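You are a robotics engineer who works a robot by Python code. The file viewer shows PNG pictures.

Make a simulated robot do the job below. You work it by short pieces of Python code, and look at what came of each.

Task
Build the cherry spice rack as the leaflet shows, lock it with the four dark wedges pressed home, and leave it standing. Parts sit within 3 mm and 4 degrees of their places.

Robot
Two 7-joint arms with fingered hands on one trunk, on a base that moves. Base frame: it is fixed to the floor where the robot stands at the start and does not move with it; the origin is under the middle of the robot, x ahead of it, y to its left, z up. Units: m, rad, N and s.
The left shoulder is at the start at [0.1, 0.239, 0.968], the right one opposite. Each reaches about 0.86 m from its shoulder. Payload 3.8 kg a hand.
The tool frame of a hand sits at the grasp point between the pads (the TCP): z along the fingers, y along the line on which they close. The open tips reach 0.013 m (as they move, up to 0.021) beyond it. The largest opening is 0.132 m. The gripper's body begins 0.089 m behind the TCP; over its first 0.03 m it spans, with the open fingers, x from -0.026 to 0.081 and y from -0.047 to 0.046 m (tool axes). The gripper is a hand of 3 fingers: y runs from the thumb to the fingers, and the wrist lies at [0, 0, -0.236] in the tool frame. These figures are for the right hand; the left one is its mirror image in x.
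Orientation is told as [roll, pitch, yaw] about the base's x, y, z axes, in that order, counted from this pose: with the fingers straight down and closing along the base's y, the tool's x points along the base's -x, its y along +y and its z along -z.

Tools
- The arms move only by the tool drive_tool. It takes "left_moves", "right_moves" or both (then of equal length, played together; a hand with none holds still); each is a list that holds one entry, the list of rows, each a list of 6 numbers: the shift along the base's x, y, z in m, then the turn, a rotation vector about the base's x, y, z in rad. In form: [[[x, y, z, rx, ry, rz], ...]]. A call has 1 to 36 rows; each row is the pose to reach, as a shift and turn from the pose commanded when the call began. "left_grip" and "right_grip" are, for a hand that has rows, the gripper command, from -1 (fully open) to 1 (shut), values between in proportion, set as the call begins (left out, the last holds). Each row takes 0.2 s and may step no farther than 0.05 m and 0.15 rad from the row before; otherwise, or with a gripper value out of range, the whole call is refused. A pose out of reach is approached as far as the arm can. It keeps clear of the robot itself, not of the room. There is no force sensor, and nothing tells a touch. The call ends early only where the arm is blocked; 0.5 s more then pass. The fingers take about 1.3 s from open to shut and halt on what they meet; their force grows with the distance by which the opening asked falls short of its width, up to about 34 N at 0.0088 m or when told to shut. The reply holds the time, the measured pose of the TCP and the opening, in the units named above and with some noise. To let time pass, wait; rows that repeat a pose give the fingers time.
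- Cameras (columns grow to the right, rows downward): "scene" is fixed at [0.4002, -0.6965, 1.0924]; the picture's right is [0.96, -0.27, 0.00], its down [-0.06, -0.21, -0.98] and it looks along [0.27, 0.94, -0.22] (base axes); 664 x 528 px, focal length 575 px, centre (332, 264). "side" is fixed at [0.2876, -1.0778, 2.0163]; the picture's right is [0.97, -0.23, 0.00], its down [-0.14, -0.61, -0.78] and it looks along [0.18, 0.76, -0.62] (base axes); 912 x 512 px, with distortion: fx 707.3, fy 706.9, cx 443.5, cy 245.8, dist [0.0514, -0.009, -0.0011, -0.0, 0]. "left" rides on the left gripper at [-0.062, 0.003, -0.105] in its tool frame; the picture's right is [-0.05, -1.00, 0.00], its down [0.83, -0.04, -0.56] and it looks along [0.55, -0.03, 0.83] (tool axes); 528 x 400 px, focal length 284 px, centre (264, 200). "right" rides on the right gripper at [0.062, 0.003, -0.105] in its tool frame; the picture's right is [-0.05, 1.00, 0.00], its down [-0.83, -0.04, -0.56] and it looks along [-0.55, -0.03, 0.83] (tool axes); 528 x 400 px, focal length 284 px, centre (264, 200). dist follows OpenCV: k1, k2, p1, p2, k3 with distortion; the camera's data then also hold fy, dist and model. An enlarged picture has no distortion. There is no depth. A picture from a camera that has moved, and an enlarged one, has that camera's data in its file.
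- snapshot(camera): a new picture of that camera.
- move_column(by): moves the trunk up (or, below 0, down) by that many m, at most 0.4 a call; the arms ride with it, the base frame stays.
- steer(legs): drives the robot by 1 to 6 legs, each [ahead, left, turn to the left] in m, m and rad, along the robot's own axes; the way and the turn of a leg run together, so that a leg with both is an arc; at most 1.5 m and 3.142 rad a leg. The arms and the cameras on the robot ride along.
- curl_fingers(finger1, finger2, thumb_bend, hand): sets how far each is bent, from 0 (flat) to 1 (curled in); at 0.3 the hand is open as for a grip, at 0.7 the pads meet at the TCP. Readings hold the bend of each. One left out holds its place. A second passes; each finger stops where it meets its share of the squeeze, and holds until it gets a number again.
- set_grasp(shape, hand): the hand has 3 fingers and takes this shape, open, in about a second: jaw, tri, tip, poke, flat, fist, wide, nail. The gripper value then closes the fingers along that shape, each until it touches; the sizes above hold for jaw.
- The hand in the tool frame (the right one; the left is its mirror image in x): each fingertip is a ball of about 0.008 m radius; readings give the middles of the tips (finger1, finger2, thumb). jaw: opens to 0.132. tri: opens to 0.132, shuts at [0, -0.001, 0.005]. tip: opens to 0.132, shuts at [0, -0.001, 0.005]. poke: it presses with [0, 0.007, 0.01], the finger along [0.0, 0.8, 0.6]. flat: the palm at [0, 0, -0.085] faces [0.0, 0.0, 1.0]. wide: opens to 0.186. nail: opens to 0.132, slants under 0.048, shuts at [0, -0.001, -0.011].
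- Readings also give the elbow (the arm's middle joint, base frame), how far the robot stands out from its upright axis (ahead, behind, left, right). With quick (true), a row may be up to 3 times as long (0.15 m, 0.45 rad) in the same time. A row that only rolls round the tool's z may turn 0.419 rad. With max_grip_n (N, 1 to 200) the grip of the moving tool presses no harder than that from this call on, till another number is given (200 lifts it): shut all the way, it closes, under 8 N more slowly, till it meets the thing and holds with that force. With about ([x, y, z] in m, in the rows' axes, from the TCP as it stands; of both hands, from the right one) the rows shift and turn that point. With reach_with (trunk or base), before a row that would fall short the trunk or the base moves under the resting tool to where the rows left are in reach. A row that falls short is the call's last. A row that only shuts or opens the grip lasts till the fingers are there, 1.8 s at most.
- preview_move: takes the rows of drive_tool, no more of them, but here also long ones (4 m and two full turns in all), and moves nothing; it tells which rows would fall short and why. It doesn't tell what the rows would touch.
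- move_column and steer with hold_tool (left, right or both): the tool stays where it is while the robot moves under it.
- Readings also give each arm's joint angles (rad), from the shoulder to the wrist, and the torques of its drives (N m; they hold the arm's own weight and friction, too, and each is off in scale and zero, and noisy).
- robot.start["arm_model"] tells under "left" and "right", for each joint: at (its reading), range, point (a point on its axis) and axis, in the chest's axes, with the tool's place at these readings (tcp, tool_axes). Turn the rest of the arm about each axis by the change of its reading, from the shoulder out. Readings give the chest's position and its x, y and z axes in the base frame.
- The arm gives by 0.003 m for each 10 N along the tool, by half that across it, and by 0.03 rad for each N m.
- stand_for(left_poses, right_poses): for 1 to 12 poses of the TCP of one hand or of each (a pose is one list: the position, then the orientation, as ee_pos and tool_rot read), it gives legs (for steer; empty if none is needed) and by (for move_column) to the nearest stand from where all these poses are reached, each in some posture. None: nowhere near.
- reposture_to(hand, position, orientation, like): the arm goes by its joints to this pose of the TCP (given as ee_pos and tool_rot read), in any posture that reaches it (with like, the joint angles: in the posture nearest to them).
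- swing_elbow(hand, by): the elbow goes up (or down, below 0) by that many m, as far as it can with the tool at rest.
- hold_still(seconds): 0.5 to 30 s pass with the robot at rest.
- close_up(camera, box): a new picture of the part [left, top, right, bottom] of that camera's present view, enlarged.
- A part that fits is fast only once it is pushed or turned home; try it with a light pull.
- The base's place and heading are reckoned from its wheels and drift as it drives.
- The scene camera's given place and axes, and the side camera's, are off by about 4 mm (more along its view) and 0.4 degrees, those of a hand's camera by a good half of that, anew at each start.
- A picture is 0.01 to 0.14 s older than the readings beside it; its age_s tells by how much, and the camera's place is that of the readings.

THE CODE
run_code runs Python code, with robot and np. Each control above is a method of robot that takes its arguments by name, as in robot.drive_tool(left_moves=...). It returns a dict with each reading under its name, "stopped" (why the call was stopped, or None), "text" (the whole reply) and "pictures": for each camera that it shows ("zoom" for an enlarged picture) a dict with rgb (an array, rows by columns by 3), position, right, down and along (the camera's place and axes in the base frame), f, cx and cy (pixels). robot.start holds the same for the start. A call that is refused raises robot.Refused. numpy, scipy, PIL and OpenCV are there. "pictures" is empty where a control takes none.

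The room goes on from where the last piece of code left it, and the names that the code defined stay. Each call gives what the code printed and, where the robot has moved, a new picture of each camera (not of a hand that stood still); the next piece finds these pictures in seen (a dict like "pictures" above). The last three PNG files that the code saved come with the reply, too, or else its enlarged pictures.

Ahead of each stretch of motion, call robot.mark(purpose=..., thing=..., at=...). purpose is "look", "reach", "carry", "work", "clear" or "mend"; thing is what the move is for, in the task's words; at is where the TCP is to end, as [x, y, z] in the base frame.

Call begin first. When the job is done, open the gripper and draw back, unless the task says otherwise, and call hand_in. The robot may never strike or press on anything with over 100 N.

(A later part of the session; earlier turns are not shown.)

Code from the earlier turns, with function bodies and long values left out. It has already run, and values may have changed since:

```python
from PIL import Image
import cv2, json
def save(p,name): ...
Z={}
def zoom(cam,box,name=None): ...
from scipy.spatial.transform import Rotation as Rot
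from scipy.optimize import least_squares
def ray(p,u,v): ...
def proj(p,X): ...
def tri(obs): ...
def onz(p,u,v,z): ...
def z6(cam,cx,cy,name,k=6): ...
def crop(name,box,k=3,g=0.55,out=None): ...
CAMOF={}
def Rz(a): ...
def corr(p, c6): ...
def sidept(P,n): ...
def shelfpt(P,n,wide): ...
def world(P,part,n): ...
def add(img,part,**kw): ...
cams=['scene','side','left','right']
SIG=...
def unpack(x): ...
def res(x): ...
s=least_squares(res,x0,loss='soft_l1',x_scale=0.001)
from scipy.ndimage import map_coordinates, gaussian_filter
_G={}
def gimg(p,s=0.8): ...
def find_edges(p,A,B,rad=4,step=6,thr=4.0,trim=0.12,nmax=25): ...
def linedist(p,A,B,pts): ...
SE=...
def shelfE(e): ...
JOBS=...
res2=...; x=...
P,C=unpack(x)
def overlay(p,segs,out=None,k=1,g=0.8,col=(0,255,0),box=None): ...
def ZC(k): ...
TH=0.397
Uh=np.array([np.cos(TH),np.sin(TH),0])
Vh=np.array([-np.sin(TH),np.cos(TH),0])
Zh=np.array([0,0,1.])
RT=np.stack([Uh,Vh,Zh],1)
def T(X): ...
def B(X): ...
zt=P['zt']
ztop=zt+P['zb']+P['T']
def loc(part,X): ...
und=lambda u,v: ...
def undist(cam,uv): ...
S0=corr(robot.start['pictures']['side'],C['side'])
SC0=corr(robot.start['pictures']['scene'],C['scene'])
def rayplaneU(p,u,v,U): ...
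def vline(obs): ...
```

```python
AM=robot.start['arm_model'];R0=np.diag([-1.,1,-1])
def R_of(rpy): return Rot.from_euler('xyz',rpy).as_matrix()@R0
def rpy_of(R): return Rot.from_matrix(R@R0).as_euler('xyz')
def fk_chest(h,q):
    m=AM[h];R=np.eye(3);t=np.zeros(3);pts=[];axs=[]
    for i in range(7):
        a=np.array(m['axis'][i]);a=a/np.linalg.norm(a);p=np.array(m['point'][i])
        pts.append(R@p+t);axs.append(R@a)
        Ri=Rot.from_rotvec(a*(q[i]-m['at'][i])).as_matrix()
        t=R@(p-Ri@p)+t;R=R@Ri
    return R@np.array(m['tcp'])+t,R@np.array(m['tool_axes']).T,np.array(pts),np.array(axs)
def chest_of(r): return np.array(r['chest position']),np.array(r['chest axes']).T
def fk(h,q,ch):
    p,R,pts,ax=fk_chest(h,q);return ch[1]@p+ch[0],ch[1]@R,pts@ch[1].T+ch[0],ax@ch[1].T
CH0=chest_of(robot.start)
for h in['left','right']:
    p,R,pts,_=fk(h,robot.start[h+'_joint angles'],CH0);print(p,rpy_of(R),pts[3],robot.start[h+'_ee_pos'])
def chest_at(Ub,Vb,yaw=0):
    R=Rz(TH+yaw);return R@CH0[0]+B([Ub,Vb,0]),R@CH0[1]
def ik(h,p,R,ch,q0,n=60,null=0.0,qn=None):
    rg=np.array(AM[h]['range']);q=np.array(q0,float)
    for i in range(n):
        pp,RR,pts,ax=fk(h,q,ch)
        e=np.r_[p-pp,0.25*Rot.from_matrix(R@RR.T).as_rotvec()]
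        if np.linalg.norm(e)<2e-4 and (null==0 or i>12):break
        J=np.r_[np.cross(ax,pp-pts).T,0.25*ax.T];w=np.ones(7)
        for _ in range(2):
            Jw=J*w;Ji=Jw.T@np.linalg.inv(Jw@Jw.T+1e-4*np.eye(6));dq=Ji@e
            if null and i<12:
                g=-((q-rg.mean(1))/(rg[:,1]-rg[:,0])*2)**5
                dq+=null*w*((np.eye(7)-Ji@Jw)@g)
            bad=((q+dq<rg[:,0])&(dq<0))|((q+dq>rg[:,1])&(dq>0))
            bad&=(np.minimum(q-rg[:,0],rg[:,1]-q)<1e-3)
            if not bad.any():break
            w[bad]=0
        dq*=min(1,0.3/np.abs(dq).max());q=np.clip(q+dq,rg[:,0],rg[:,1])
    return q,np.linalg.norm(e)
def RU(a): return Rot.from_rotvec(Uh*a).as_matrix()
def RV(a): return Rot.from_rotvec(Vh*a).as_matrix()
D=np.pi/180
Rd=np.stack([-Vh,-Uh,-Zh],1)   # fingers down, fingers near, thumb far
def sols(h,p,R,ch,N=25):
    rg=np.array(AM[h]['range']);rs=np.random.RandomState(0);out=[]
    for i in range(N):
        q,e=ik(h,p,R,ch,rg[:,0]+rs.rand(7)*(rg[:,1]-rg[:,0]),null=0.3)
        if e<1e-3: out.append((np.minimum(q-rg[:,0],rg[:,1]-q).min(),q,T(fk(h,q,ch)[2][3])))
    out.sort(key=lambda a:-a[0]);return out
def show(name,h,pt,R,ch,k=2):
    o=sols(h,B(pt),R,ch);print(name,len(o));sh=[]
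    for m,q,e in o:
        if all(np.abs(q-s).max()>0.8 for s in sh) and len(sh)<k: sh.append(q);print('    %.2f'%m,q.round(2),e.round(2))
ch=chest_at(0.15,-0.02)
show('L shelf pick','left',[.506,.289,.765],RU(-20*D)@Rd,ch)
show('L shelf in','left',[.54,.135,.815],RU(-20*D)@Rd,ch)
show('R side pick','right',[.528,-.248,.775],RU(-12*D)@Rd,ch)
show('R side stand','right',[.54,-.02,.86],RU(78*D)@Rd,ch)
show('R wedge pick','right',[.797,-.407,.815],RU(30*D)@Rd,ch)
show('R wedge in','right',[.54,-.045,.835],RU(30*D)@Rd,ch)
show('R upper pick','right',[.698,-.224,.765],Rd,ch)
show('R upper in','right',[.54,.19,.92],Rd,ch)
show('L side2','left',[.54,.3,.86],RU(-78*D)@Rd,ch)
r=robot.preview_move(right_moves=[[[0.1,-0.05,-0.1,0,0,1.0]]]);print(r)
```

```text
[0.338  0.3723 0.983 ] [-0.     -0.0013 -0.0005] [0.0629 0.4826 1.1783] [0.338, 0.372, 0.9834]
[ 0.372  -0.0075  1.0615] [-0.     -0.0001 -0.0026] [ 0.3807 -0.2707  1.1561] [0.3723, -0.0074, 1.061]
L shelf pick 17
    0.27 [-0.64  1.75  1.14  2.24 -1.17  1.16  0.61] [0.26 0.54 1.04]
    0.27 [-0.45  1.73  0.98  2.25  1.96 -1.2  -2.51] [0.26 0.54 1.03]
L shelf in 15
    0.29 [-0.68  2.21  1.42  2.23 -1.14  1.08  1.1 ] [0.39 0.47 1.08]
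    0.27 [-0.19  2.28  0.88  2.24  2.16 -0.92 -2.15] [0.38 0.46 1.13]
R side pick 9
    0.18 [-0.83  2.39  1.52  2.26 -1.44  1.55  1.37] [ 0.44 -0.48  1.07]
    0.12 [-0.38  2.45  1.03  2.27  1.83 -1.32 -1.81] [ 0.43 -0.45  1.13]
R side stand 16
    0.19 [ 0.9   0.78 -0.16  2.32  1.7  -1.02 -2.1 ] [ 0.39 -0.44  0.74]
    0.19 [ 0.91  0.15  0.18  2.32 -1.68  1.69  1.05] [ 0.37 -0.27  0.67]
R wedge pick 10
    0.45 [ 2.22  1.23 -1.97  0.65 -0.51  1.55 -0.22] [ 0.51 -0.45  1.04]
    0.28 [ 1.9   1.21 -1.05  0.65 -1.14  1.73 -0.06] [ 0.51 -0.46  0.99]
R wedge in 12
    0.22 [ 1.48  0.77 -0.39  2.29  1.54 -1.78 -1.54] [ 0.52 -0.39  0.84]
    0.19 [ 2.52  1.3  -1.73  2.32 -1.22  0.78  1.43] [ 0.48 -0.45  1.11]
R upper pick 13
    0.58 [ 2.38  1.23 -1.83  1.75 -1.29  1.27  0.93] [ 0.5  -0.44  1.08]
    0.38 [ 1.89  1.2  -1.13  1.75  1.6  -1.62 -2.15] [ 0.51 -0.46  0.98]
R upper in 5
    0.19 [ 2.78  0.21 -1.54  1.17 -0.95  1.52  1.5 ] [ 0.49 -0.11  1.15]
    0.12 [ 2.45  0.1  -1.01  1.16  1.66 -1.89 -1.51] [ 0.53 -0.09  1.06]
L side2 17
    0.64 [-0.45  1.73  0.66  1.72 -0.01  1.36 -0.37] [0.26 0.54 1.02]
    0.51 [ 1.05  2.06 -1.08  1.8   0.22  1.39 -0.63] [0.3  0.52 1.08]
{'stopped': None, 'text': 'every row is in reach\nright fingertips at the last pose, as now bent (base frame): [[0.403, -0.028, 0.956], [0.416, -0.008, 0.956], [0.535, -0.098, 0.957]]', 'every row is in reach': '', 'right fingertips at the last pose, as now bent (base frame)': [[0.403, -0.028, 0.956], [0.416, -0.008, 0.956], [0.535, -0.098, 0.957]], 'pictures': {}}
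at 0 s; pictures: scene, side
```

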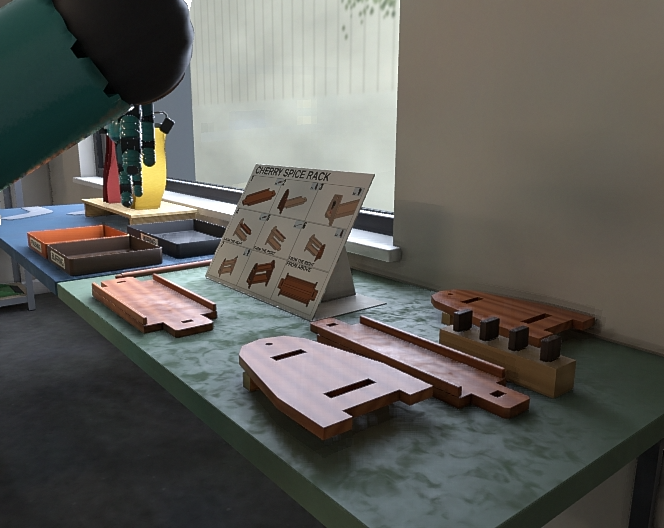

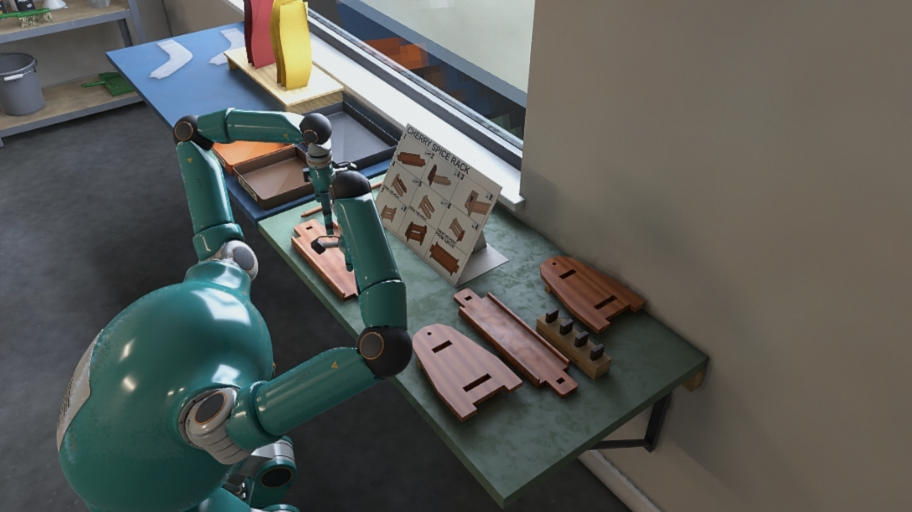

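```python
LOG=[]
def brief(r):
    global last
    last=r;LOG.append(r)
    print('t',r['time_s'],'stopped',r['stopped'])
    for h in['left','right']:
        print(' ',h[0],'T',T(r[h+'_ee_pos']),'w',r[h+'_grip_width'],'q',np.round(r[h+'_joint angles'],2),'elb',T(r[h+'_elbow']).round(3))
robot.mark(purpose='reach',thing='lower shelf and first side',at=list(B([.506,.289,.77])))
r=robot.move_column(by=0.10);brief(r);print(r['text'])
```

```text
t 1.8 stopped None
  l T [0.4574 0.2121 1.0824] w 0.132 q [ 1.17  2.09 -0.14  2.   -0.9   1.86 -0.91] elb [0.298 0.444 1.215]
  r T [ 0.3423 -0.1517  1.1603] w 0.132 q [ 2.48  0.75 -0.98  1.59  2.13 -2.01  0.06] elb [ 0.228 -0.394  1.256]
time_s: 1.8
left_ee_pos: [0.3398, 0.3724, 1.0824]
left_tool_rot: [-0.001, 0.004, -0.001]
left_grip_width: 0.132
left_shape: jaw
left_bend: [0.3, 0.3, 0.3]
left_fingertips: [[-0.0116, 0.0736, 0.0048], [0.0122, 0.0734, 0.0052], [-0.0007, -0.075, 0.0044]]
left_joint angles: [1.168, 2.087, -0.136, 2.005, -0.901, 1.861, -0.911]
left_joint torques: [5.59, 8.09, 5.33, -2.99, 0.1, 0.06, 0.12]
left_elbow: [0.1032, 0.525, 1.2146]
right_ee_pos: [0.3743, -0.0076, 1.1603]
right_tool_rot: [0.001, 0.002, -0.003]
right_grip_width: 0.132
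right_shape: jaw
right_bend: [0.3, 0.3, 0.3]
right_fingertips: [[0.0122, 0.0743, 0.0051], [-0.0123, 0.074, 0.0046], [-0.0001, -0.0746, 0.0043]]
right_joint angles: [2.485, 0.747, -0.976, 1.59, 2.135, -2.014, 0.056]
right_joint torques: [13.37, 1.84, 2.86, -3.71, -0.04, -0.16, -0.04]
right_elbow: [0.3631, -0.2751, 1.2558]
trunk travel left (down, up): [-0.375, 0.107]
robot x, y, heading: [-0.0012, 0.0002, -0.004]
stands out: [0.444, 0.28, 0.603, 0.339]
chest position: [0.0413, -0.0002, 1.0728]
chest axes: [[0.8916, 0.0, -0.4528], [0.0, 1.0, 0.0], [0.4528, 0.0, 0.8916]]
at 2 s; pictures: scene, right, left, side
```

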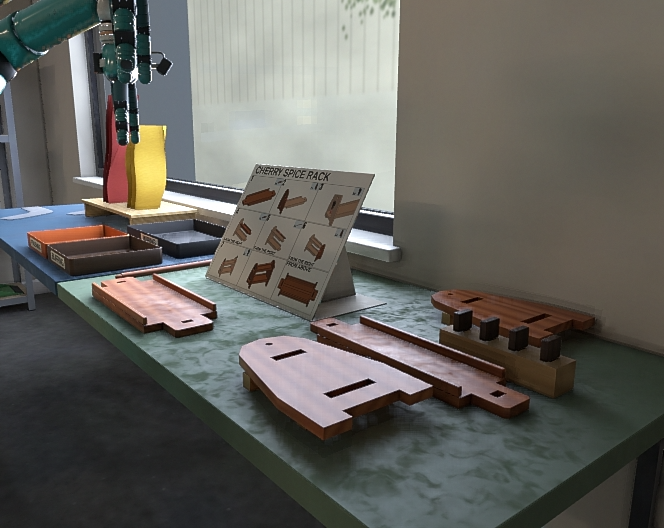

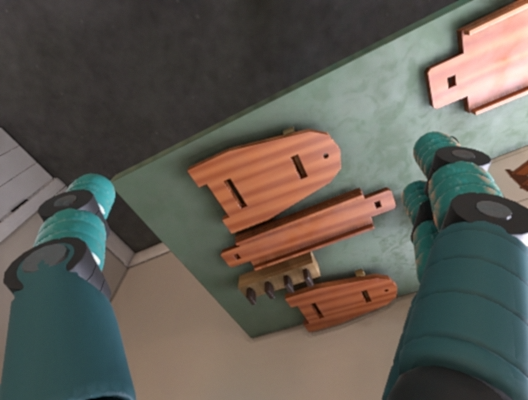

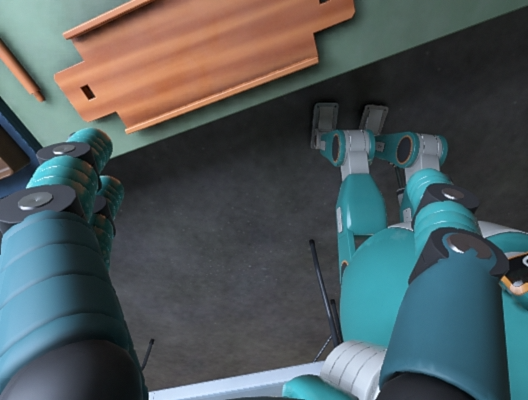

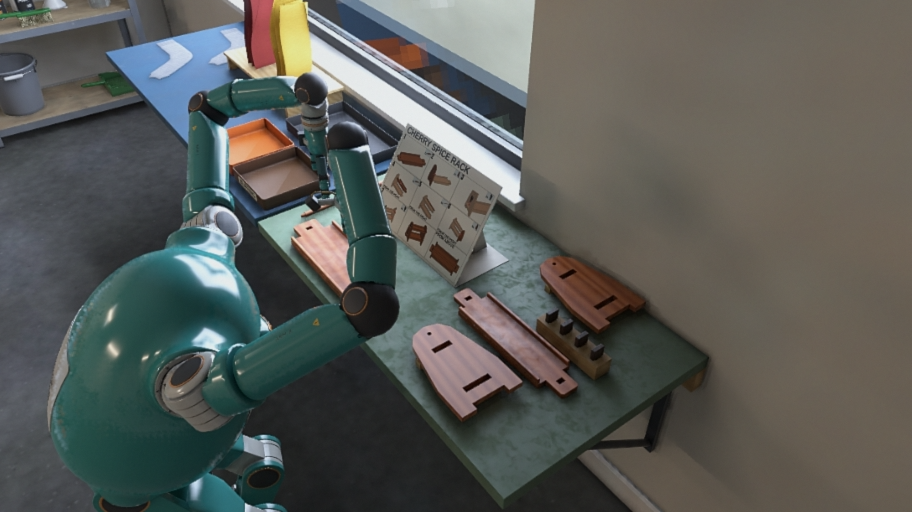

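```python
from matplotlib.path import Path as MPath
```

```text
Traceback (most recent call last):
  File "code19", line 2, in <module>
    from matplotlib.path import Path as MPath
ModuleNotFoundError: No module named 'matplotlib'
at 2 s; pictures: none, as the robot has not moved
```

```python
def inpoly(pts,poly):
    x,y=pts[:,0:1],pts[:,1:2];a=poly;b=np.roll(poly,-1,0)
    c=((a[:,1]>y)!=(b[:,1]>y))&(x<(b[:,0]-a[:,0])*(y-a[:,1])/(b[:,1]-a[:,1]+1e-15)+a[:,0])
    return c.sum(1)%2==1
class Prism:
    def __init__(s,loops,z0,z1,fit=True,M=None):
        s.loops=[np.array(l,float) for l in loops];s.z0=z0;s.z1=z1;s.fit=fit;s.M=np.eye(3) if M is None else M
    def edges(s):
        E=[]
        for l in s.loops:
            n=len(l)
            for i in range(n):
                a,b=l[i],l[(i+1)%n]
                for z in(s.z0,s.z1):E.append((s.M@np.r_[a,z],s.M@np.r_[b,z]))
                d1=a-l[i-1];d2=b-a
                if d1@d2/np.linalg.norm(d1)/np.linalg.norm(d2)<0.5:E.append((s.M@np.r_[a,s.z0],s.M@np.r_[a,s.z1]))
        return E
    def blocks(s,o,X):
        o=o@s.M;X=X@s.M;d=X-o;L=np.linalg.norm(d,axis=1);tm=1-0.0007/L;hit=np.zeros(len(X),bool)
        for z in(s.z0,s.z1):
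            t=(z-o[2])/(d[:,2]+1e-15);q=o[:2]+d[:,:2]*t[:,None];ins=inpoly(q,s.loops[0])
            for l in s.loops[1:]:ins&=~inpoly(q,l)
            hit|=ins&(t>0)&(t<tm)
        for l in s.loops:
            e=np.roll(l,-1,0)-l;w=l-o[:2];den=d[:,0:1]*e[:,1]-d[:,1:2]*e[:,0]+1e-15
            t=(w[:,0]*e[:,1]-w[:,1]*e[:,0])/den;u=(w[:,0]*d[:,1:2]-w[:,1]*d[:,0:1])/den;z=o[2]+t*d[:,2:3]
            hit|=((t>0)&(t<tm[:,None])&(u>=0)&(u<=1)&(z>s.z0)&(z<s.z1)).any(1)
        return hit
def rect(x0,x1,y0,y1):return[(x0,y0),(x1,y0),(x1,y1),(x0,y1)]
def sym(h):return h+[(-x,y) for x,y in h[::-1] if x!=0]
H1,H2,HH=.0573,.1927,.2453
def mk_side():
    out=sym([(.0452,.018),(.0452,0),(.085,0),(.085,.09),(.0561,.2352),(.0361,.2617),(0,.2725)])
    hole=[(.0055*np.cos(a),HH+.0055*np.sin(a)) for a in np.arange(10)*np.pi/5]
    return[Prism([out,rect(-.0365,.0365,H1-.008,H1+.008),rect(-.0263,.0263,H2-.008,H2+.008),hole],-.0075,.0075)]
def mk_shelf(W,t):
    L=.1498;E=L+.055;c=.0045
    out=sym([(t-c,-E),(t,-E+c),(t,-L),(W,-L),(W,L),(t,L),(t,E-c),(t-c,E)])
    return[Prism([out,rect(-.00975,.00975,L+.0152,L+.0287),rect(-.00975,.00975,-L-.0287,-L-.0152)],-.0075,.0075),
           Prism([rect(W-.008,W,-L+.0005,L-.0005)],.0075,.0215,False),Prism([rect(-W,-W+.008,-L+.0005,L-.0005)],.0075,.0215,False)]
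MOD={'s1':mk_side(),'s2':mk_side(),'w':mk_shelf(.0697,.0356),'n':mk_shelf(.0494,.02555),
     'blk':[Prism([rect(-.024,.024,-.1,.1)],0,.042)]}
POSE={k:(Rz(P[k+'a']),np.array([P[k+'x'],P[k+'y'],ztop-.0075])) for k in['s1','s2']}
POSE.update({k:(Rz(P[k+'a']),np.array([P[k+'x'],P[k+'y'],zt+.0076])) for k in['w','n']})
POSE['blk']=(RT.copy(),B([.7967,-.332,zt]))
def visible(p,X,poses):
    v=np.ones(len(X),bool)
    for k,(R,t) in poses.items():
        for pr in MOD[k]: v&=~pr.blocks((p['position']-t)@R,(X-t)@R)
    return v
def samples(p,k,poses,step=10,allp=False,maxn=14):
    R,t=poses[k];H,W=p['rgb'].shape[:2];Xs=[];Ds=[];I=[];i=0
    for pr in MOD[k]:
        if not(pr.fit or allp):continue
        for a,b in pr.edges():
            i+=1;f=np.linspace(.02,.98,200);Xl=a+f[:,None]*(b-a);X=Xl@R.T+t
            ok=(X-p['position'])@p['along']>.02
            if not ok.any():continue
            uv=proj(p,X);ok&=(uv[:,0]>8)&(uv[:,0]<W-8)&(uv[:,1]>8)&(uv[:,1]<H-8)
            if ok.sum()<2:continue
            Xl=Xl[ok];uv=uv[ok];Lp=np.linalg.norm(uv[-1]-uv[0])
            if Lp<5:continue
            n=int(min(max(1,Lp/step),maxn));idx=((np.arange(n)+.5)/n*len(Xl)).astype(int)
            Xs+=list(Xl[idx]);Ds+=[(b-a)/np.linalg.norm(b-a)]*n;I+=[i]*n
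    if not Xs:return np.zeros((0,3)),np.zeros((0,3)),np.zeros(0,int)
    Xs=np.array(Xs);v=visible(p,Xs@R.T+t,poses)
    return Xs[v],np.array(Ds)[v],np.array(I)[v]
def woodmask(p):
    G=gimg(p,1.2);return (G[0]>1.12*G[1]+1)&(G[0]>G[2])
def search(p,X,Dw,rad,thr=3.0,wood=True):
    if len(X)==0:return np.zeros((0,2)),np.zeros((0,2)),np.zeros(0,bool)
    c=proj(p,X);t=proj(p,X+Dw*1e-3)-c;t/=np.linalg.norm(t,axis=1)[:,None];n=np.stack([-t[:,1],t[:,0]],1)
    G=gimg(p);ss=np.arange(-rad-1.5,rad+1.51,.25);prof=0
    for dt in(-2,-1,0,1,2):
        q=c[:,None]+t[:,None]*dt+ss[None,:,None]*n[:,None]-.5
        prof=prof+np.stack([map_coordinates(G[k],[q[...,1],q[...,0]],order=1,mode='nearest') for k in range(3)],-1)/5
    g=gaussian_filter(np.linalg.norm(prof[:,4:]-prof[:,:-4],axis=2)/np.sqrt(3),(0,2));s2=ss[2:-2]
    pk=np.zeros_like(g,bool);pk[:,1:-1]=(g[:,1:-1]>=g[:,2:])&(g[:,1:-1]>g[:,:-2])
    i=np.argmax(pk*np.sqrt(g)*np.exp(-.5*(s2/(rad*1.0))**2),1).clip(1,len(s2)-2);a=np.arange(len(g))
    d=.5*(g[a,i-1]-g[a,i+1])/(g[a,i-1]-2*g[a,i]+g[a,i+1]-1e-9)
    ok=pk[a,i]&(g[a,i]>thr);m=c+n*(s2[i]+d.clip(-1,1)*.25)[:,None]
    if wood:
        Wm=woodmask(p).astype(float);f=lambda q:map_coordinates(Wm,[q[:,1]-.5,q[:,0]-.5],order=0,mode='nearest')>.5
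        ok&=f(m+3*n)|f(m-3*n)
        f2=lambda q:np.stack([map_coordinates(G[k],[q[:,1]-.5,q[:,0]-.5],order=1,mode='nearest') for k in range(3)],1)
        for q in(f2(m+4*n),f2(m-4*n)): ok&=~((q[:,1]>1.5*q[:,0])&(q[:,2]>1.5*q[:,0]))
    return m,n,ok
def draw(p,poses,out=None,k=1,g=.7,box=None,only=None,extra=[]):
    im=overlay(p,extra,None,k,g,box=box);o=np.zeros(2) if box is None else np.array(box[:2])
    for j,name in enumerate(poses):
        if only and name not in only:continue
        X,Dl,_=samples(p,name,poses,step=5/k,allp=True,maxn=150)
        if len(X)==0:continue
        R,t=poses[name]
        for u in (proj(p,X@R.T+t)-o)*k-.5: cv2.circle(im,(int(u[0]*16),int(u[1]*16)),8,[(0,255,0),(0,255,255),(255,255,0),(255,0,255)][j%4],-1,cv2.LINE_AA,4)
    if out:Image.fromarray(im).save(out)
    return im
def zk(cam,cx,cy,name,k):
    p=z6(cam,cx,cy,None,k);p['cam']=cam;Z[name]=p;CAMOF[name]=cam;return p
zk('right',265,190,'r1',3);zk('right',310,255,'r2',2.6);zk('right',470,70,'r3',4);zk('left',90,80,'l1_',3);zk('left',290,60,'l2_',3)
zk('scene',130,70,'f1',3.5)
draw(ZC('r1'),POSE,'o1.png',2);draw(ZC('l1_'),POSE,'o2.png',2);crop('f1',[0,0,664,528],1.5,.5,'o3.png');
```

```text
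at 2 s; pictures: o1.png, o2.png, o3.png
```

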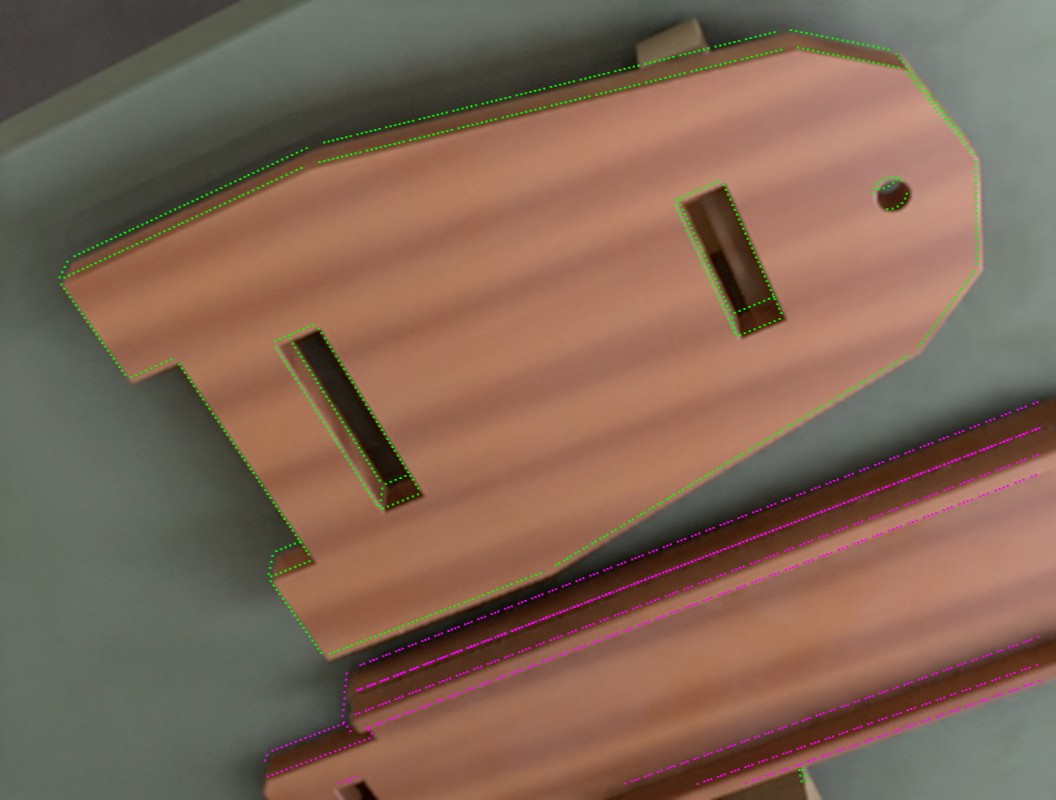

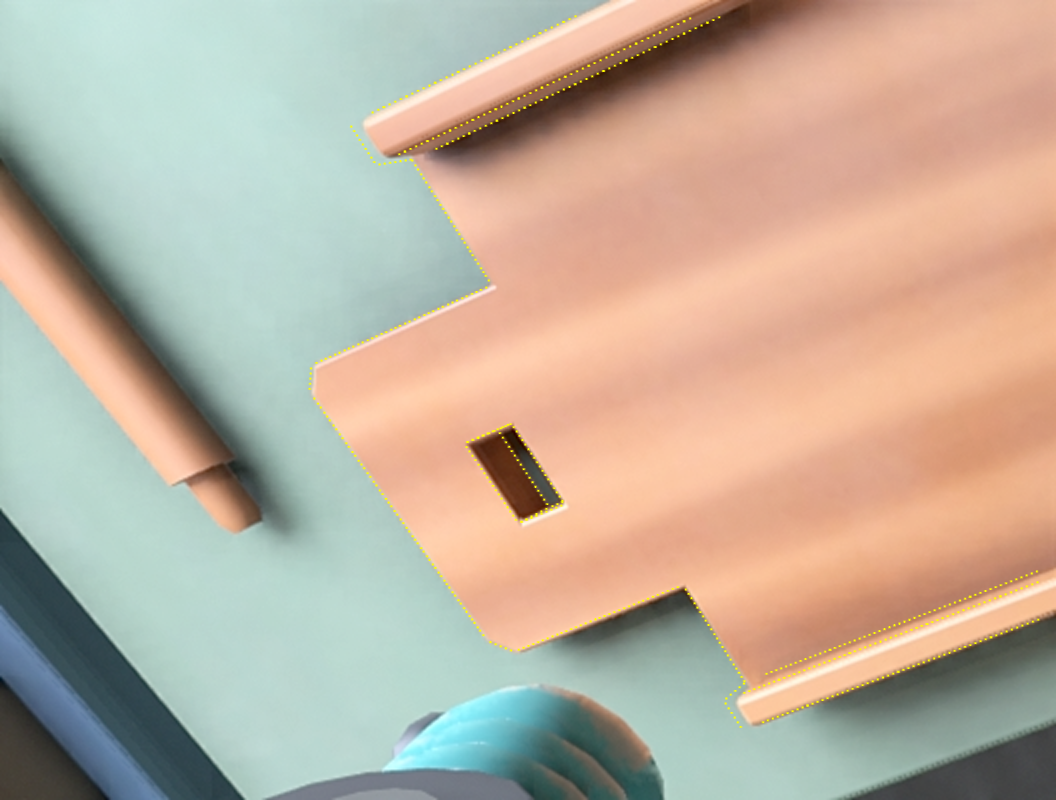

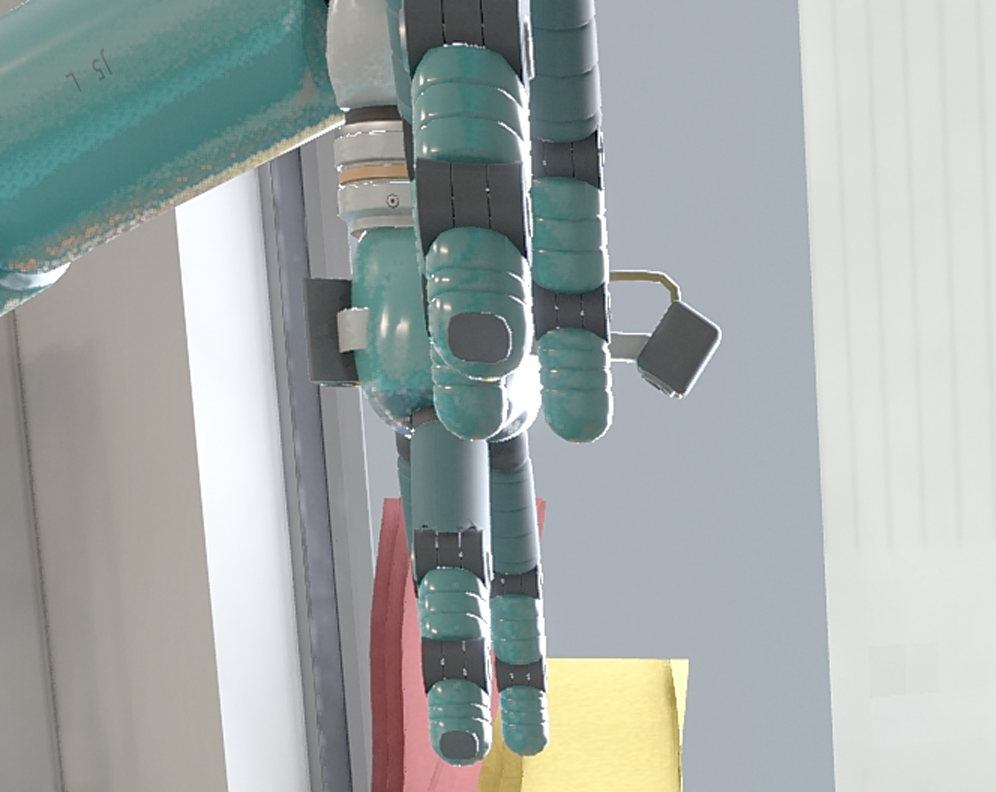

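```python
def mk_shelf(W,t):
    L=.1498;E=L+.055;c=.0045
    out=sym([(t-c,-E),(t,-E+c),(t,-L),(W,-L),(W,L),(t,L),(t,E-c),(t-c,E)])
    return[Prism([out,rect(-.00975,.00975,L+.0152,L+.0287),rect(-.00975,.00975,-L-.0287,-L-.0152)],-.0075,.0075),
           Prism([rect(W-.007,W,-L+.002,L-.002)],.0075,.0205,False),Prism([rect(-W,-W+.007,-L+.002,L-.002)],.0075,.0205,False)]
MOD['w']=mk_shelf(.0697,.0356);MOD['n']=mk_shelf(.0494,.02555)
zk('right',440,175,'rt1',4);zk('right',90,195,'rt2',6);zk('left',88,175,'lt1',4);zk('left',438,195,'lt2',6)
def tips(r,h): return np.array(r[h+'_fingertips'])@R_of(r[h+'_tool_rot']).T+r[h+'_ee_pos']
def circ(p,X,rad,n=40):
    d=X-p['position'];L=np.linalg.norm(d);d=d/L;a=np.cross(d,p['down']);a/=np.linalg.norm(a);b=np.cross(d,a)
    th=np.arange(n)*2*np.pi/n;N=np.cos(th)[:,None]*a+np.sin(th)[:,None]*b
    return X+rad*(N*np.sqrt(1-(rad/L)**2)-d*rad/L),np.cross(d,N),N
ims=[]
for k,h in[('rt1','right'),('rt2','right'),('lt1','left'),('lt2','left')]:
    sg=[]
    for X,rad in zip(tips(last,h),[.0085,.0085,.0095]):
        c=circ(Z[k],X,rad)[0];sg+=[(c[i],c[i-1]) for i in range(len(c))]
    ims.append(overlay(Z[k],sg,None,1,.7))
Image.fromarray(np.vstack([np.hstack(ims[:2]),np.hstack(ims[2:])])).save('o1.png')
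sg=[]
for h in['left','right']:
    for X,rad in zip(tips(last,h),[.0085,.0085,.0095]):
        c=circ(ZC('f1'),X,rad)[0];sg+=[(c[i],c[i-1]) for i in range(len(c))]
overlay(ZC('f1'),sg,'o2.png',2,.5,box=[200,150,500,528]);
for k in['r1','r2','r3','rt1','rt2']:print(Z[k]['position'],Z[k]['along'],Z[k]['age_s'])
```

```text
[ 0.3103 -0.0031  1.2651] [ 0.5539 -0.0296 -0.8321] 0.103
[ 0.3103 -0.0031  1.2651] [ 0.5539 -0.0296 -0.8321] 0.103
[ 0.3103 -0.0031  1.2651] [ 0.5539 -0.0296 -0.8321] 0.103
[ 0.3103 -0.0031  1.2651] [ 0.5539 -0.0296 -0.8321] 0.103
[ 0.3103 -0.0031  1.2651] [ 0.5539 -0.0296 -0.8321] 0.103
at 2 s; pictures: o1.png, o2.png
```

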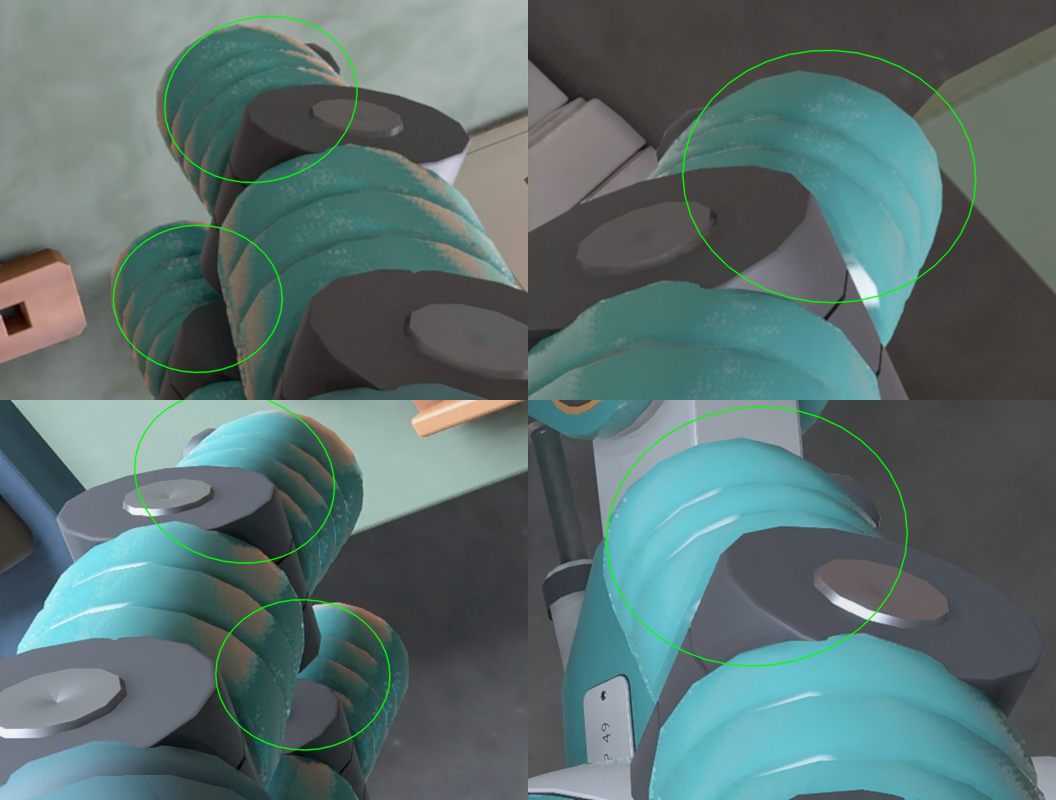

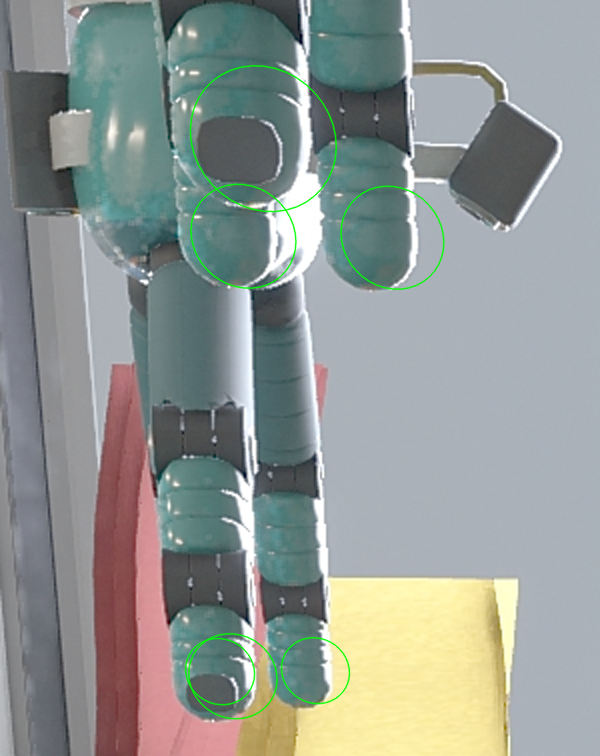

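```python
def tealsearch(p,X,rad,zdir,R=8):
    c,t,N=circ(p,X,rad,60);sel=N@zdir>0.05*np.abs(N@zdir).max()
    c,t,N=c[sel],t[sel],N[sel];uv=proj(p,c);H,W=p['rgb'].shape[:2]
    ins=(uv[:,0]>12)&(uv[:,0]<W-12)&(uv[:,1]>12)&(uv[:,1]<H-12);c,t,N,uv=c[ins],t[ins],N[ins],uv[ins]
    G=gimg(p,1.0);out=[]
    for ci,Ni,u in zip(c,N,uv):
        n=proj(p,ci+Ni*1e-3)[0]-u;n/=np.linalg.norm(n);ss=np.arange(-R,R,.5);q=u+ss[:,None]*n-.5
        pr=np.stack([map_coordinates(G[k],[q[:,1],q[:,0]],order=1,mode='nearest') for k in range(3)],1)
        tl=(pr[:,1]-pr[:,0])/(pr[:,1]+10)
        if tl[:4].mean()<.25 or tl[-6:].mean()>.17:continue
        g=np.linalg.norm(pr[2:]-pr[:-2],axis=1);last_t=np.where(tl>.5*(tl[:4].mean()+tl[-6:].mean()))[0].max()
        lo=max(0,last_t-4);i=lo+np.argmax(g[lo:last_t+10]);out.append(u+n*ss[i+1])
    return np.array(out)
def ballres(p,X,rad,pts):
    d=p['along']+np.outer((pts[:,0]-p['cx'])/p['f'],p['right'])+np.outer((pts[:,1]-p['cy'])/p['f'],p['down']);d/=np.linalg.norm(d,axis=1)[:,None]
    w=X-p['position'];return (np.linalg.norm(np.cross(d,w),axis=1)-rad)/np.linalg.norm(w)*p['f']
def moved(p,R,t):
    q=dict(p);q['position']=R@p['position']+t
    for k in('right','down','along'):q[k]=R@p[k]
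    return q
class Par:
    def __init__(s):s.n=[];s.x=[];s.sig=[];s.mu=[];s.ix={}
    def add(s,n,x,sig,mu=None):
        x=np.atleast_1d(x).astype(float);s.ix[n]=slice(len(s.x),len(s.x)+len(x));s.x+=list(x);s.sig+=list(np.ones(len(x))*sig);s.mu+=list(x*0 if mu is None else np.atleast_1d(mu))
    def get(s,x):return{n:np.array(x[i]) for n,i in s.ix.items()}
R_CAL=last
pa=Par()
for c in cams:pa.add(c,C[c],np.array(SIG[c]))
SHOT={'r_a':'r0','r_b':'r0','lf_a':'l0','r1':'r1','r2':'r1','r3':'r1','l1_':'l1','l2_':'l1'}
for n in set(SHOT.values()):pa.add('sh'+n,np.zeros(6),np.array([.0005]*3+[.0015]*3))
for k in['s1','s2','w','n']:pa.add(k,[P[k+'x'],P[k+'y'],P[k+'a']],1.,[P[k+'x'],P[k+'y'],P[k+'a']])
pa.add('z',[zt,P['zb']],.1,[zt,P['zb']]);pa.add('rad',[.008,.0088],.0005,[.008,.0088])
for h in['left','right']:pa.add('tip'+h,np.zeros(3),.0006)
def gposes(v):
    o={k:(Rz(v[k][2]),np.r_[v[k][:2],v['z'][0]+.0075+(v['z'][1] if k[0]=='s' else 0)]) for k in['s1','s2','w','n']};o['blk']=POSE['blk'];return o
def gcam(v,k):
    p=corr(Z[k],v[CAMOF[k]])
    return corr(p,v['sh'+SHOT[k]]) if k in SHOT else p
IM=['a1','a2','a3','a4','a5','a6','a7','a8','a9','b1','b2','b3','b4','b5']+list(SHOT)
tipW={h:tips(R_CAL,h) for h in['left','right']}
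def tipT(k,h):  # tips in the pose that the picture was stamped with
    p=Z[k];Bc=np.stack([p['right'],p['down'],p['along']],1);return Bc
MOUNT={}
for h in['left','right']:
    p=robot.start['pictures'][h];R=R_of(robot.start[h+'_tool_rot']);MOUNT[h]=(R.T@np.stack([p['right'],p['down'],p['along']],1),R.T@(p['position']-robot.start[h+'_ee_pos']))
print(MOUNT)
def toolof(p,h):
    Bc=np.stack([p['right'],p['down'],p['along']],1);R=Bc@MOUNT[h][0].T;return R,p['position']-R@MOUNT[h][1]
def tipsin(v,k,h):
    if CAMOF[k]==h:
        R,t=toolof(Z[k],h);return np.array(R_CAL[h+'_fingertips'])@R.T+t
    return tipW[h]+v['tip'+h]
TB=[('rt1','right',0),('rt1','right',1),('rt2','right',2),('lt1','left',0),('lt1','left',1),('lt2','left',2)]
F1=[('right',1,(371,243)),('right',0,(228,243)),('left',0,(300,676)),('left',2,(215,680)),('right',2,(240,146))]
x=np.array(pa.x)
for it,(rad,RR) in enumerate([(4,40),(3,20),(2,14)]):
    v=pa.get(x);ps=gposes(v);DD=[];BB=[]
    for k in IM:
        p=gcam(v,k)
        for part in['s1','s2','w','n']:
            X,Dl,_=samples(p,part,ps,step=14,maxn=6)
            if len(X)==0:continue
            R,t=ps[part];m,n,ok=search(p,X@R.T+t,Dl@R.T,rad)
            if ok.sum()>3:DD.append((k,part,X[ok],m[ok],n[ok]))
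    for k,h,i in TB:
        pts=tealsearch(gcam(v,k),tipsin(v,k,h)[i],v['rad'][i//2],R_of(R_CAL[h+'_tool_rot'])[:,2],RR)
        if len(pts)>3:BB.append((k,h,i,pts))
    def f(x):
        v=pa.get(x);ps=gposes(v);cc={k:gcam(v,k) for k in IM+['rt1','rt2','lt1','lt2','f1']};r=[]
        for k,part,X,m,n in DD:
            R,t=ps[part];r.append(((proj(cc[k],X@R.T+t)-m)*n).sum(1)/1.0)
        r=np.concatenate(r);r=np.sign(r)*np.sqrt(np.log1p((r/.7)**2))*.7
        r2=[ballres(cc[k],tipsin(v,k,h)[i],v['rad'][i//2],pts)/5 for k,h,i,pts in BB]
        r3=[(proj(cc['f1'],tipW[h][i]+v['tip'+h])[0]-(np.array(uv)/2+[200,150]))/1.0 for h,i,uv in F1]
        return np.r_[r,np.concatenate(r2),np.concatenate(r3),(x-pa.mu)/pa.sig]
    so=least_squares(f,x,x_scale=1e-3,max_nfev=12);x=so.x;print(so.cost,sum(len(d[2]) for d in DD),[(b[0],b[2],len(b[3])) for b in BB])
v=pa.get(x);[print(k,a) for k,a in v.items()]
print([np.round(ballres(gcam(v,k),tipsin(v,k,h)[i],v['rad'][i//2],pts).std(),1) for k,h,i,pts in BB],[(proj(gcam(v,'f1'),tipW[h][i]+v['tip'+h])[0]-(np.array(uv)/2+[200,150])) for h,i,uv in F1])
```

```text
{'left': (array([[-0.052 ,  0.8323,  0.552 ],
       [-0.9986, -0.0429, -0.0293],
       [-0.0007, -0.5528,  0.8334]]), array([-0.0609,  0.0032, -0.1039])), 'right': (array([[-0.0518, -0.831 , -0.5537],
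       [ 0.9987, -0.043 , -0.0291],
       [ 0.0004, -0.5545,  0.8321]]), array([ 0.0632,  0.0032, -0.105 ]))}
300.0041021230024 1922 [('rt1', 0, 29), ('rt1', 1, 23), ('rt2', 2, 29), ('lt1', 1, 21), ('lt2', 2, 26)]
193.97310926167881 1920 [('rt1', 0, 27), ('rt1', 1, 21), ('rt2', 2, 29), ('lt1', 1, 23), ('lt2', 2, 26)]
166.42884330504847 1908 [('rt1', 0, 22), ('rt1', 1, 21), ('rt2', 2, 29), ('lt1', 1, 22), ('lt2', 2, 25)]
scene [ 0.0061 -0.0013  0.0017 -0.0036 -0.0025 -0.0067]
side [ 0.0005 -0.0013 -0.0004 -0.0006  0.0048  0.0036]
left [ 0.0003  0.0003 -0.004   0.004  -0.0001 -0.0068]
right [ 0.0023 -0.0006  0.0005  0.003   0.0001  0.0077]
shr1 [-0.0003  0.0001  0.0002  0.0013 -0.0016  0.0005]
shl0 [-0.     -0.0003 -0.0001  0.001   0.0003 -0.0003]
shl1 [-0.0003 -0.0001  0.0003 -0.     -0.0009  0.0003]
shr0 [-0.      0.0002 -0.0001 -0.0012  0.0005 -0.0012]
s1 [ 0.6288 -0.1267  0.389 ]
s2 [1.0162 0.051  0.398 ]
w [0.3584 0.4635 0.3955]
n [0.7332 0.0639 0.3983]
z [0.7503 0.022 ]
rad [0.0077 0.0087]
tipleft [-0.0005 -0.      0.0002]
tipright [-0.0004  0.      0.    ]
[np.float64(4.2), np.float64(4.6), np.float64(1.2), np.float64(4.6), np.float64(2.4)] [array([1.4135, 0.4038]), array([-1.8898, -0.3332]), array([ 0.0843, -0.4731]), array([0.5667, 0.6368]), array([ 0.7089, -0.0307])]
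at 2 s; pictures: none, as the robot has not moved
```

```python
Bm=np.array([[-0.0519,-0.8316,-0.5529],[0.9987,-0.043,-0.0292],[0.0,-0.5537,0.8327]]);u_,_,v_=np.linalg.svd(Bm);Bm=u_@v_
MOUNT={'right':(Bm,np.array([.062,.003,-.105])),'left':(np.diag([-1,1,1])@Bm@np.diag([-1,1,1]),np.array([-.062,.003,-.105]))}
so=least_squares(f,x,x_scale=1e-3,max_nfev=15);x=so.x;v=pa.get(x);print(so.cost);[print(k,a) for k,a in v.items()]
C={c:v[c] for c in cams};POSE=gposes(v);zt=0.750
for k in POSE:print(k,T(POSE[k][1]))
CH0=chest_of(last)
ch=chest_at(0.17,-0.02)
show('L shelf pick','left',[.51,.289,.765],RU(-20*D)@Rd,ch)
show('L shelf in','left',[.54,.135,.815],RU(-20*D)@Rd,ch)
show('R side pick','right',[.53,-.248,.775],RU(-12*D)@Rd,ch)
show('R side stand','right',[.54,-.02,.86],RU(78*D)@Rd,ch)
show('R wedge pick','right',[.8,-.407,.815],RU(30*D)@Rd,ch)
show('R wedge in','right',[.54,-.045,.835],RU(30*D)@Rd,ch)
show('R upper pick','right',[.7,-.224,.765],Rd,ch)
show('R upper in','right',[.54,.19,.92],Rd,ch)
show('R upper in b','right',[.54,.19,.92],Rz(np.pi)@Rd,ch)
show('L side2','left',[.54,.3,.86],RU(-78*D)@Rd,ch)
```

```text
169.03788402279642
scene [ 0.005  -0.0011  0.0018 -0.0036 -0.002  -0.0066]
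side [-0.0006 -0.0013 -0.0001 -0.0006  0.0052  0.0039]
left [ 0.0004  0.0007 -0.0027  0.0051 -0.002  -0.0071]
right [ 0.0026 -0.0014 -0.0002  0.0033 -0.0004  0.0081]
shr1 [-0.0002  0.0003  0.0005  0.0012 -0.0014  0.0005]
shl0 [ 0.     -0.0003 -0.0003  0.001   0.0002 -0.0004]
shl1 [-0.0002  0.     -0.     -0.0001 -0.0007  0.0002]
shr0 [ 0.0001  0.0004  0.0001 -0.0014  0.0006 -0.0011]
s1 [ 0.6281 -0.1265  0.3885]
s2 [1.0155 0.051  0.3975]
w [0.3579 0.4639 0.395 ]
n [0.7325 0.0641 0.3978]
z [0.7501 0.022 ]
rad [0.0076 0.0087]
tipleft [-0.0009 -0.0001  0.0001]
tipright [-0.001   0.     -0.0001]
s1 [ 0.5303 -0.3595  0.7796]
s2 [ 0.9563 -0.3456  0.7796]
w [0.5095 0.2895 0.7576]
n [ 0.7003 -0.2241  0.7576]
blk [ 0.7967 -0.332   0.7487]
L shelf pick 19
    0.32 [-0.67  1.96  0.66  2.19 -1.25  0.76  0.54] [0.31 0.52 1.15]
    0.30 [-0.85  1.95  0.84  2.18  1.88 -0.77 -2.6 ] [0.31 0.52 1.15]
L shelf in 15
    0.23 [-0.89  2.33  1.17  2.24 -1.35  0.78  1.12] [0.42 0.46 1.17]
    0.16 [-0.63  2.4   0.88  2.25  1.91 -0.65 -2.08] [0.42 0.44 1.2 ]
R side pick 9
    0.14 [ 2.27  1.21 -2.09  2.37 -1.7   1.18  1.58] [ 0.5  -0.44  1.18]
    0.04 [ 1.19  1.09 -0.79  2.36  1.25 -1.97 -1.73] [ 0.46 -0.48  0.96]
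R side stand 19
    0.32 [ 0.55  0.19  0.03  2.19  1.46 -1.52 -2.43] [ 0.3  -0.31  0.75]
    0.32 [ 0.55  0.15  0.05  2.19 -1.7   1.56  0.71] [ 0.29 -0.29  0.74]
R wedge pick 13
    0.53 [ 1.75  1.14 -1.5   0.62 -0.78  1.48 -0.22] [ 0.51 -0.45  1.07]
    0.20 [ 1.46  0.94 -0.23  0.61 -1.82  1.81 -0.13] [ 0.52 -0.44  1.  ]
R wedge in 7
    0.20 [ 1.29  0.94 -0.74  2.32  1.38 -1.39 -1.64] [ 0.49 -0.44  0.95]
    0.10 [ 2.71  0.89 -2.47  2.31 -1.14  0.09  1.29] [ 0.5  -0.34  1.28]
R upper pick 13
    0.54 [ 1.61  1.1  -1.19  1.72  1.45 -1.46 -2.16] [ 0.51 -0.45  1.04]
    0.39 [ 2.29  1.04 -2.17  1.71 -1.24  0.91  0.92] [ 0.53 -0.4   1.18]
R upper in 4
    0.25 [ 2.72  0.13 -1.83  1.3  -0.77  1.18  1.45] [ 0.49 -0.09  1.25]
    0.07 [ 2.03 -0.02 -0.91  1.29  1.33 -1.94 -1.48] [ 0.54 -0.09  1.06]
R upper in b 8
    0.49 [ 2.48  0.15 -1.52  1.3  -1.14  1.4  -1.53] [ 0.53 -0.11  1.19]
    0.37 [ 2.27  0.11 -1.24  1.29  1.71 -1.63  1.68] [ 0.54 -0.11  1.13]
L side2 18
    0.68 [ 1.05  1.82 -1.32  1.7   0.12  1.33 -0.76] [0.32 0.53 1.12]
    0.68 [ 0.2   1.62 -0.24  1.66 -0.13  1.33 -0.49] [0.28 0.54 1.06]
at 2 s; pictures: none, as the robot has not moved
```

```python
def leg_to(Ub,Vb,yaw=0):
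    x0,y0,h0=last['robot x, y, heading'];d=(W2O(B([Ub,Vb,0])))[:2]-[x0,y0];th=TH+yaw-ODO[2]-h0
    k=1 if abs(th)<1e-6 else (th/2)/np.sin(th/2)
    a=k*(Rz(-h0-th/2)[:2,:2]@d);return [float(a[0]),float(a[1]),float(th)]
ODO=np.zeros(4)   # world = Rz(ODO[2]) @ odo + [ODO[0],ODO[1],ODO[3]]
def O2W(X,o=None):
    o=ODO if o is None else o;return np.asarray(X)@Rz(o[2]).T+[o[0],o[1],o[3]]
def W2O(X): return (np.asarray(X)-[ODO[0],ODO[1],ODO[3]])@Rz(ODO[2])
lg=leg_to(0.14,-0.02);print(lg)
r=robot.steer(legs=[lg]);brief(r);print(r['robot x, y, heading'],r['stands out'],r['chest position'])
```

```text
[0.1432744603995369, 0.007905388501004848, 0.401]
t 3.7 stopped None
  l T [0.4775 0.3553 1.0823] w 0.132 q [ 1.17  2.09 -0.14  2.   -0.9   1.86 -0.92] elb [0.242 0.508 1.216]
  r T [ 0.516  -0.0239  1.1607] w 0.132 q [ 2.48  0.75 -0.97  1.59  2.14 -2.01  0.06] elb [ 0.507 -0.289  1.253]
[0.1397, 0.0375, 0.405] [0.444, 0.28, 0.603, 0.339] [0.1791, 0.0543, 1.0724]
at 4 s; pictures: scene, right, left, side
```

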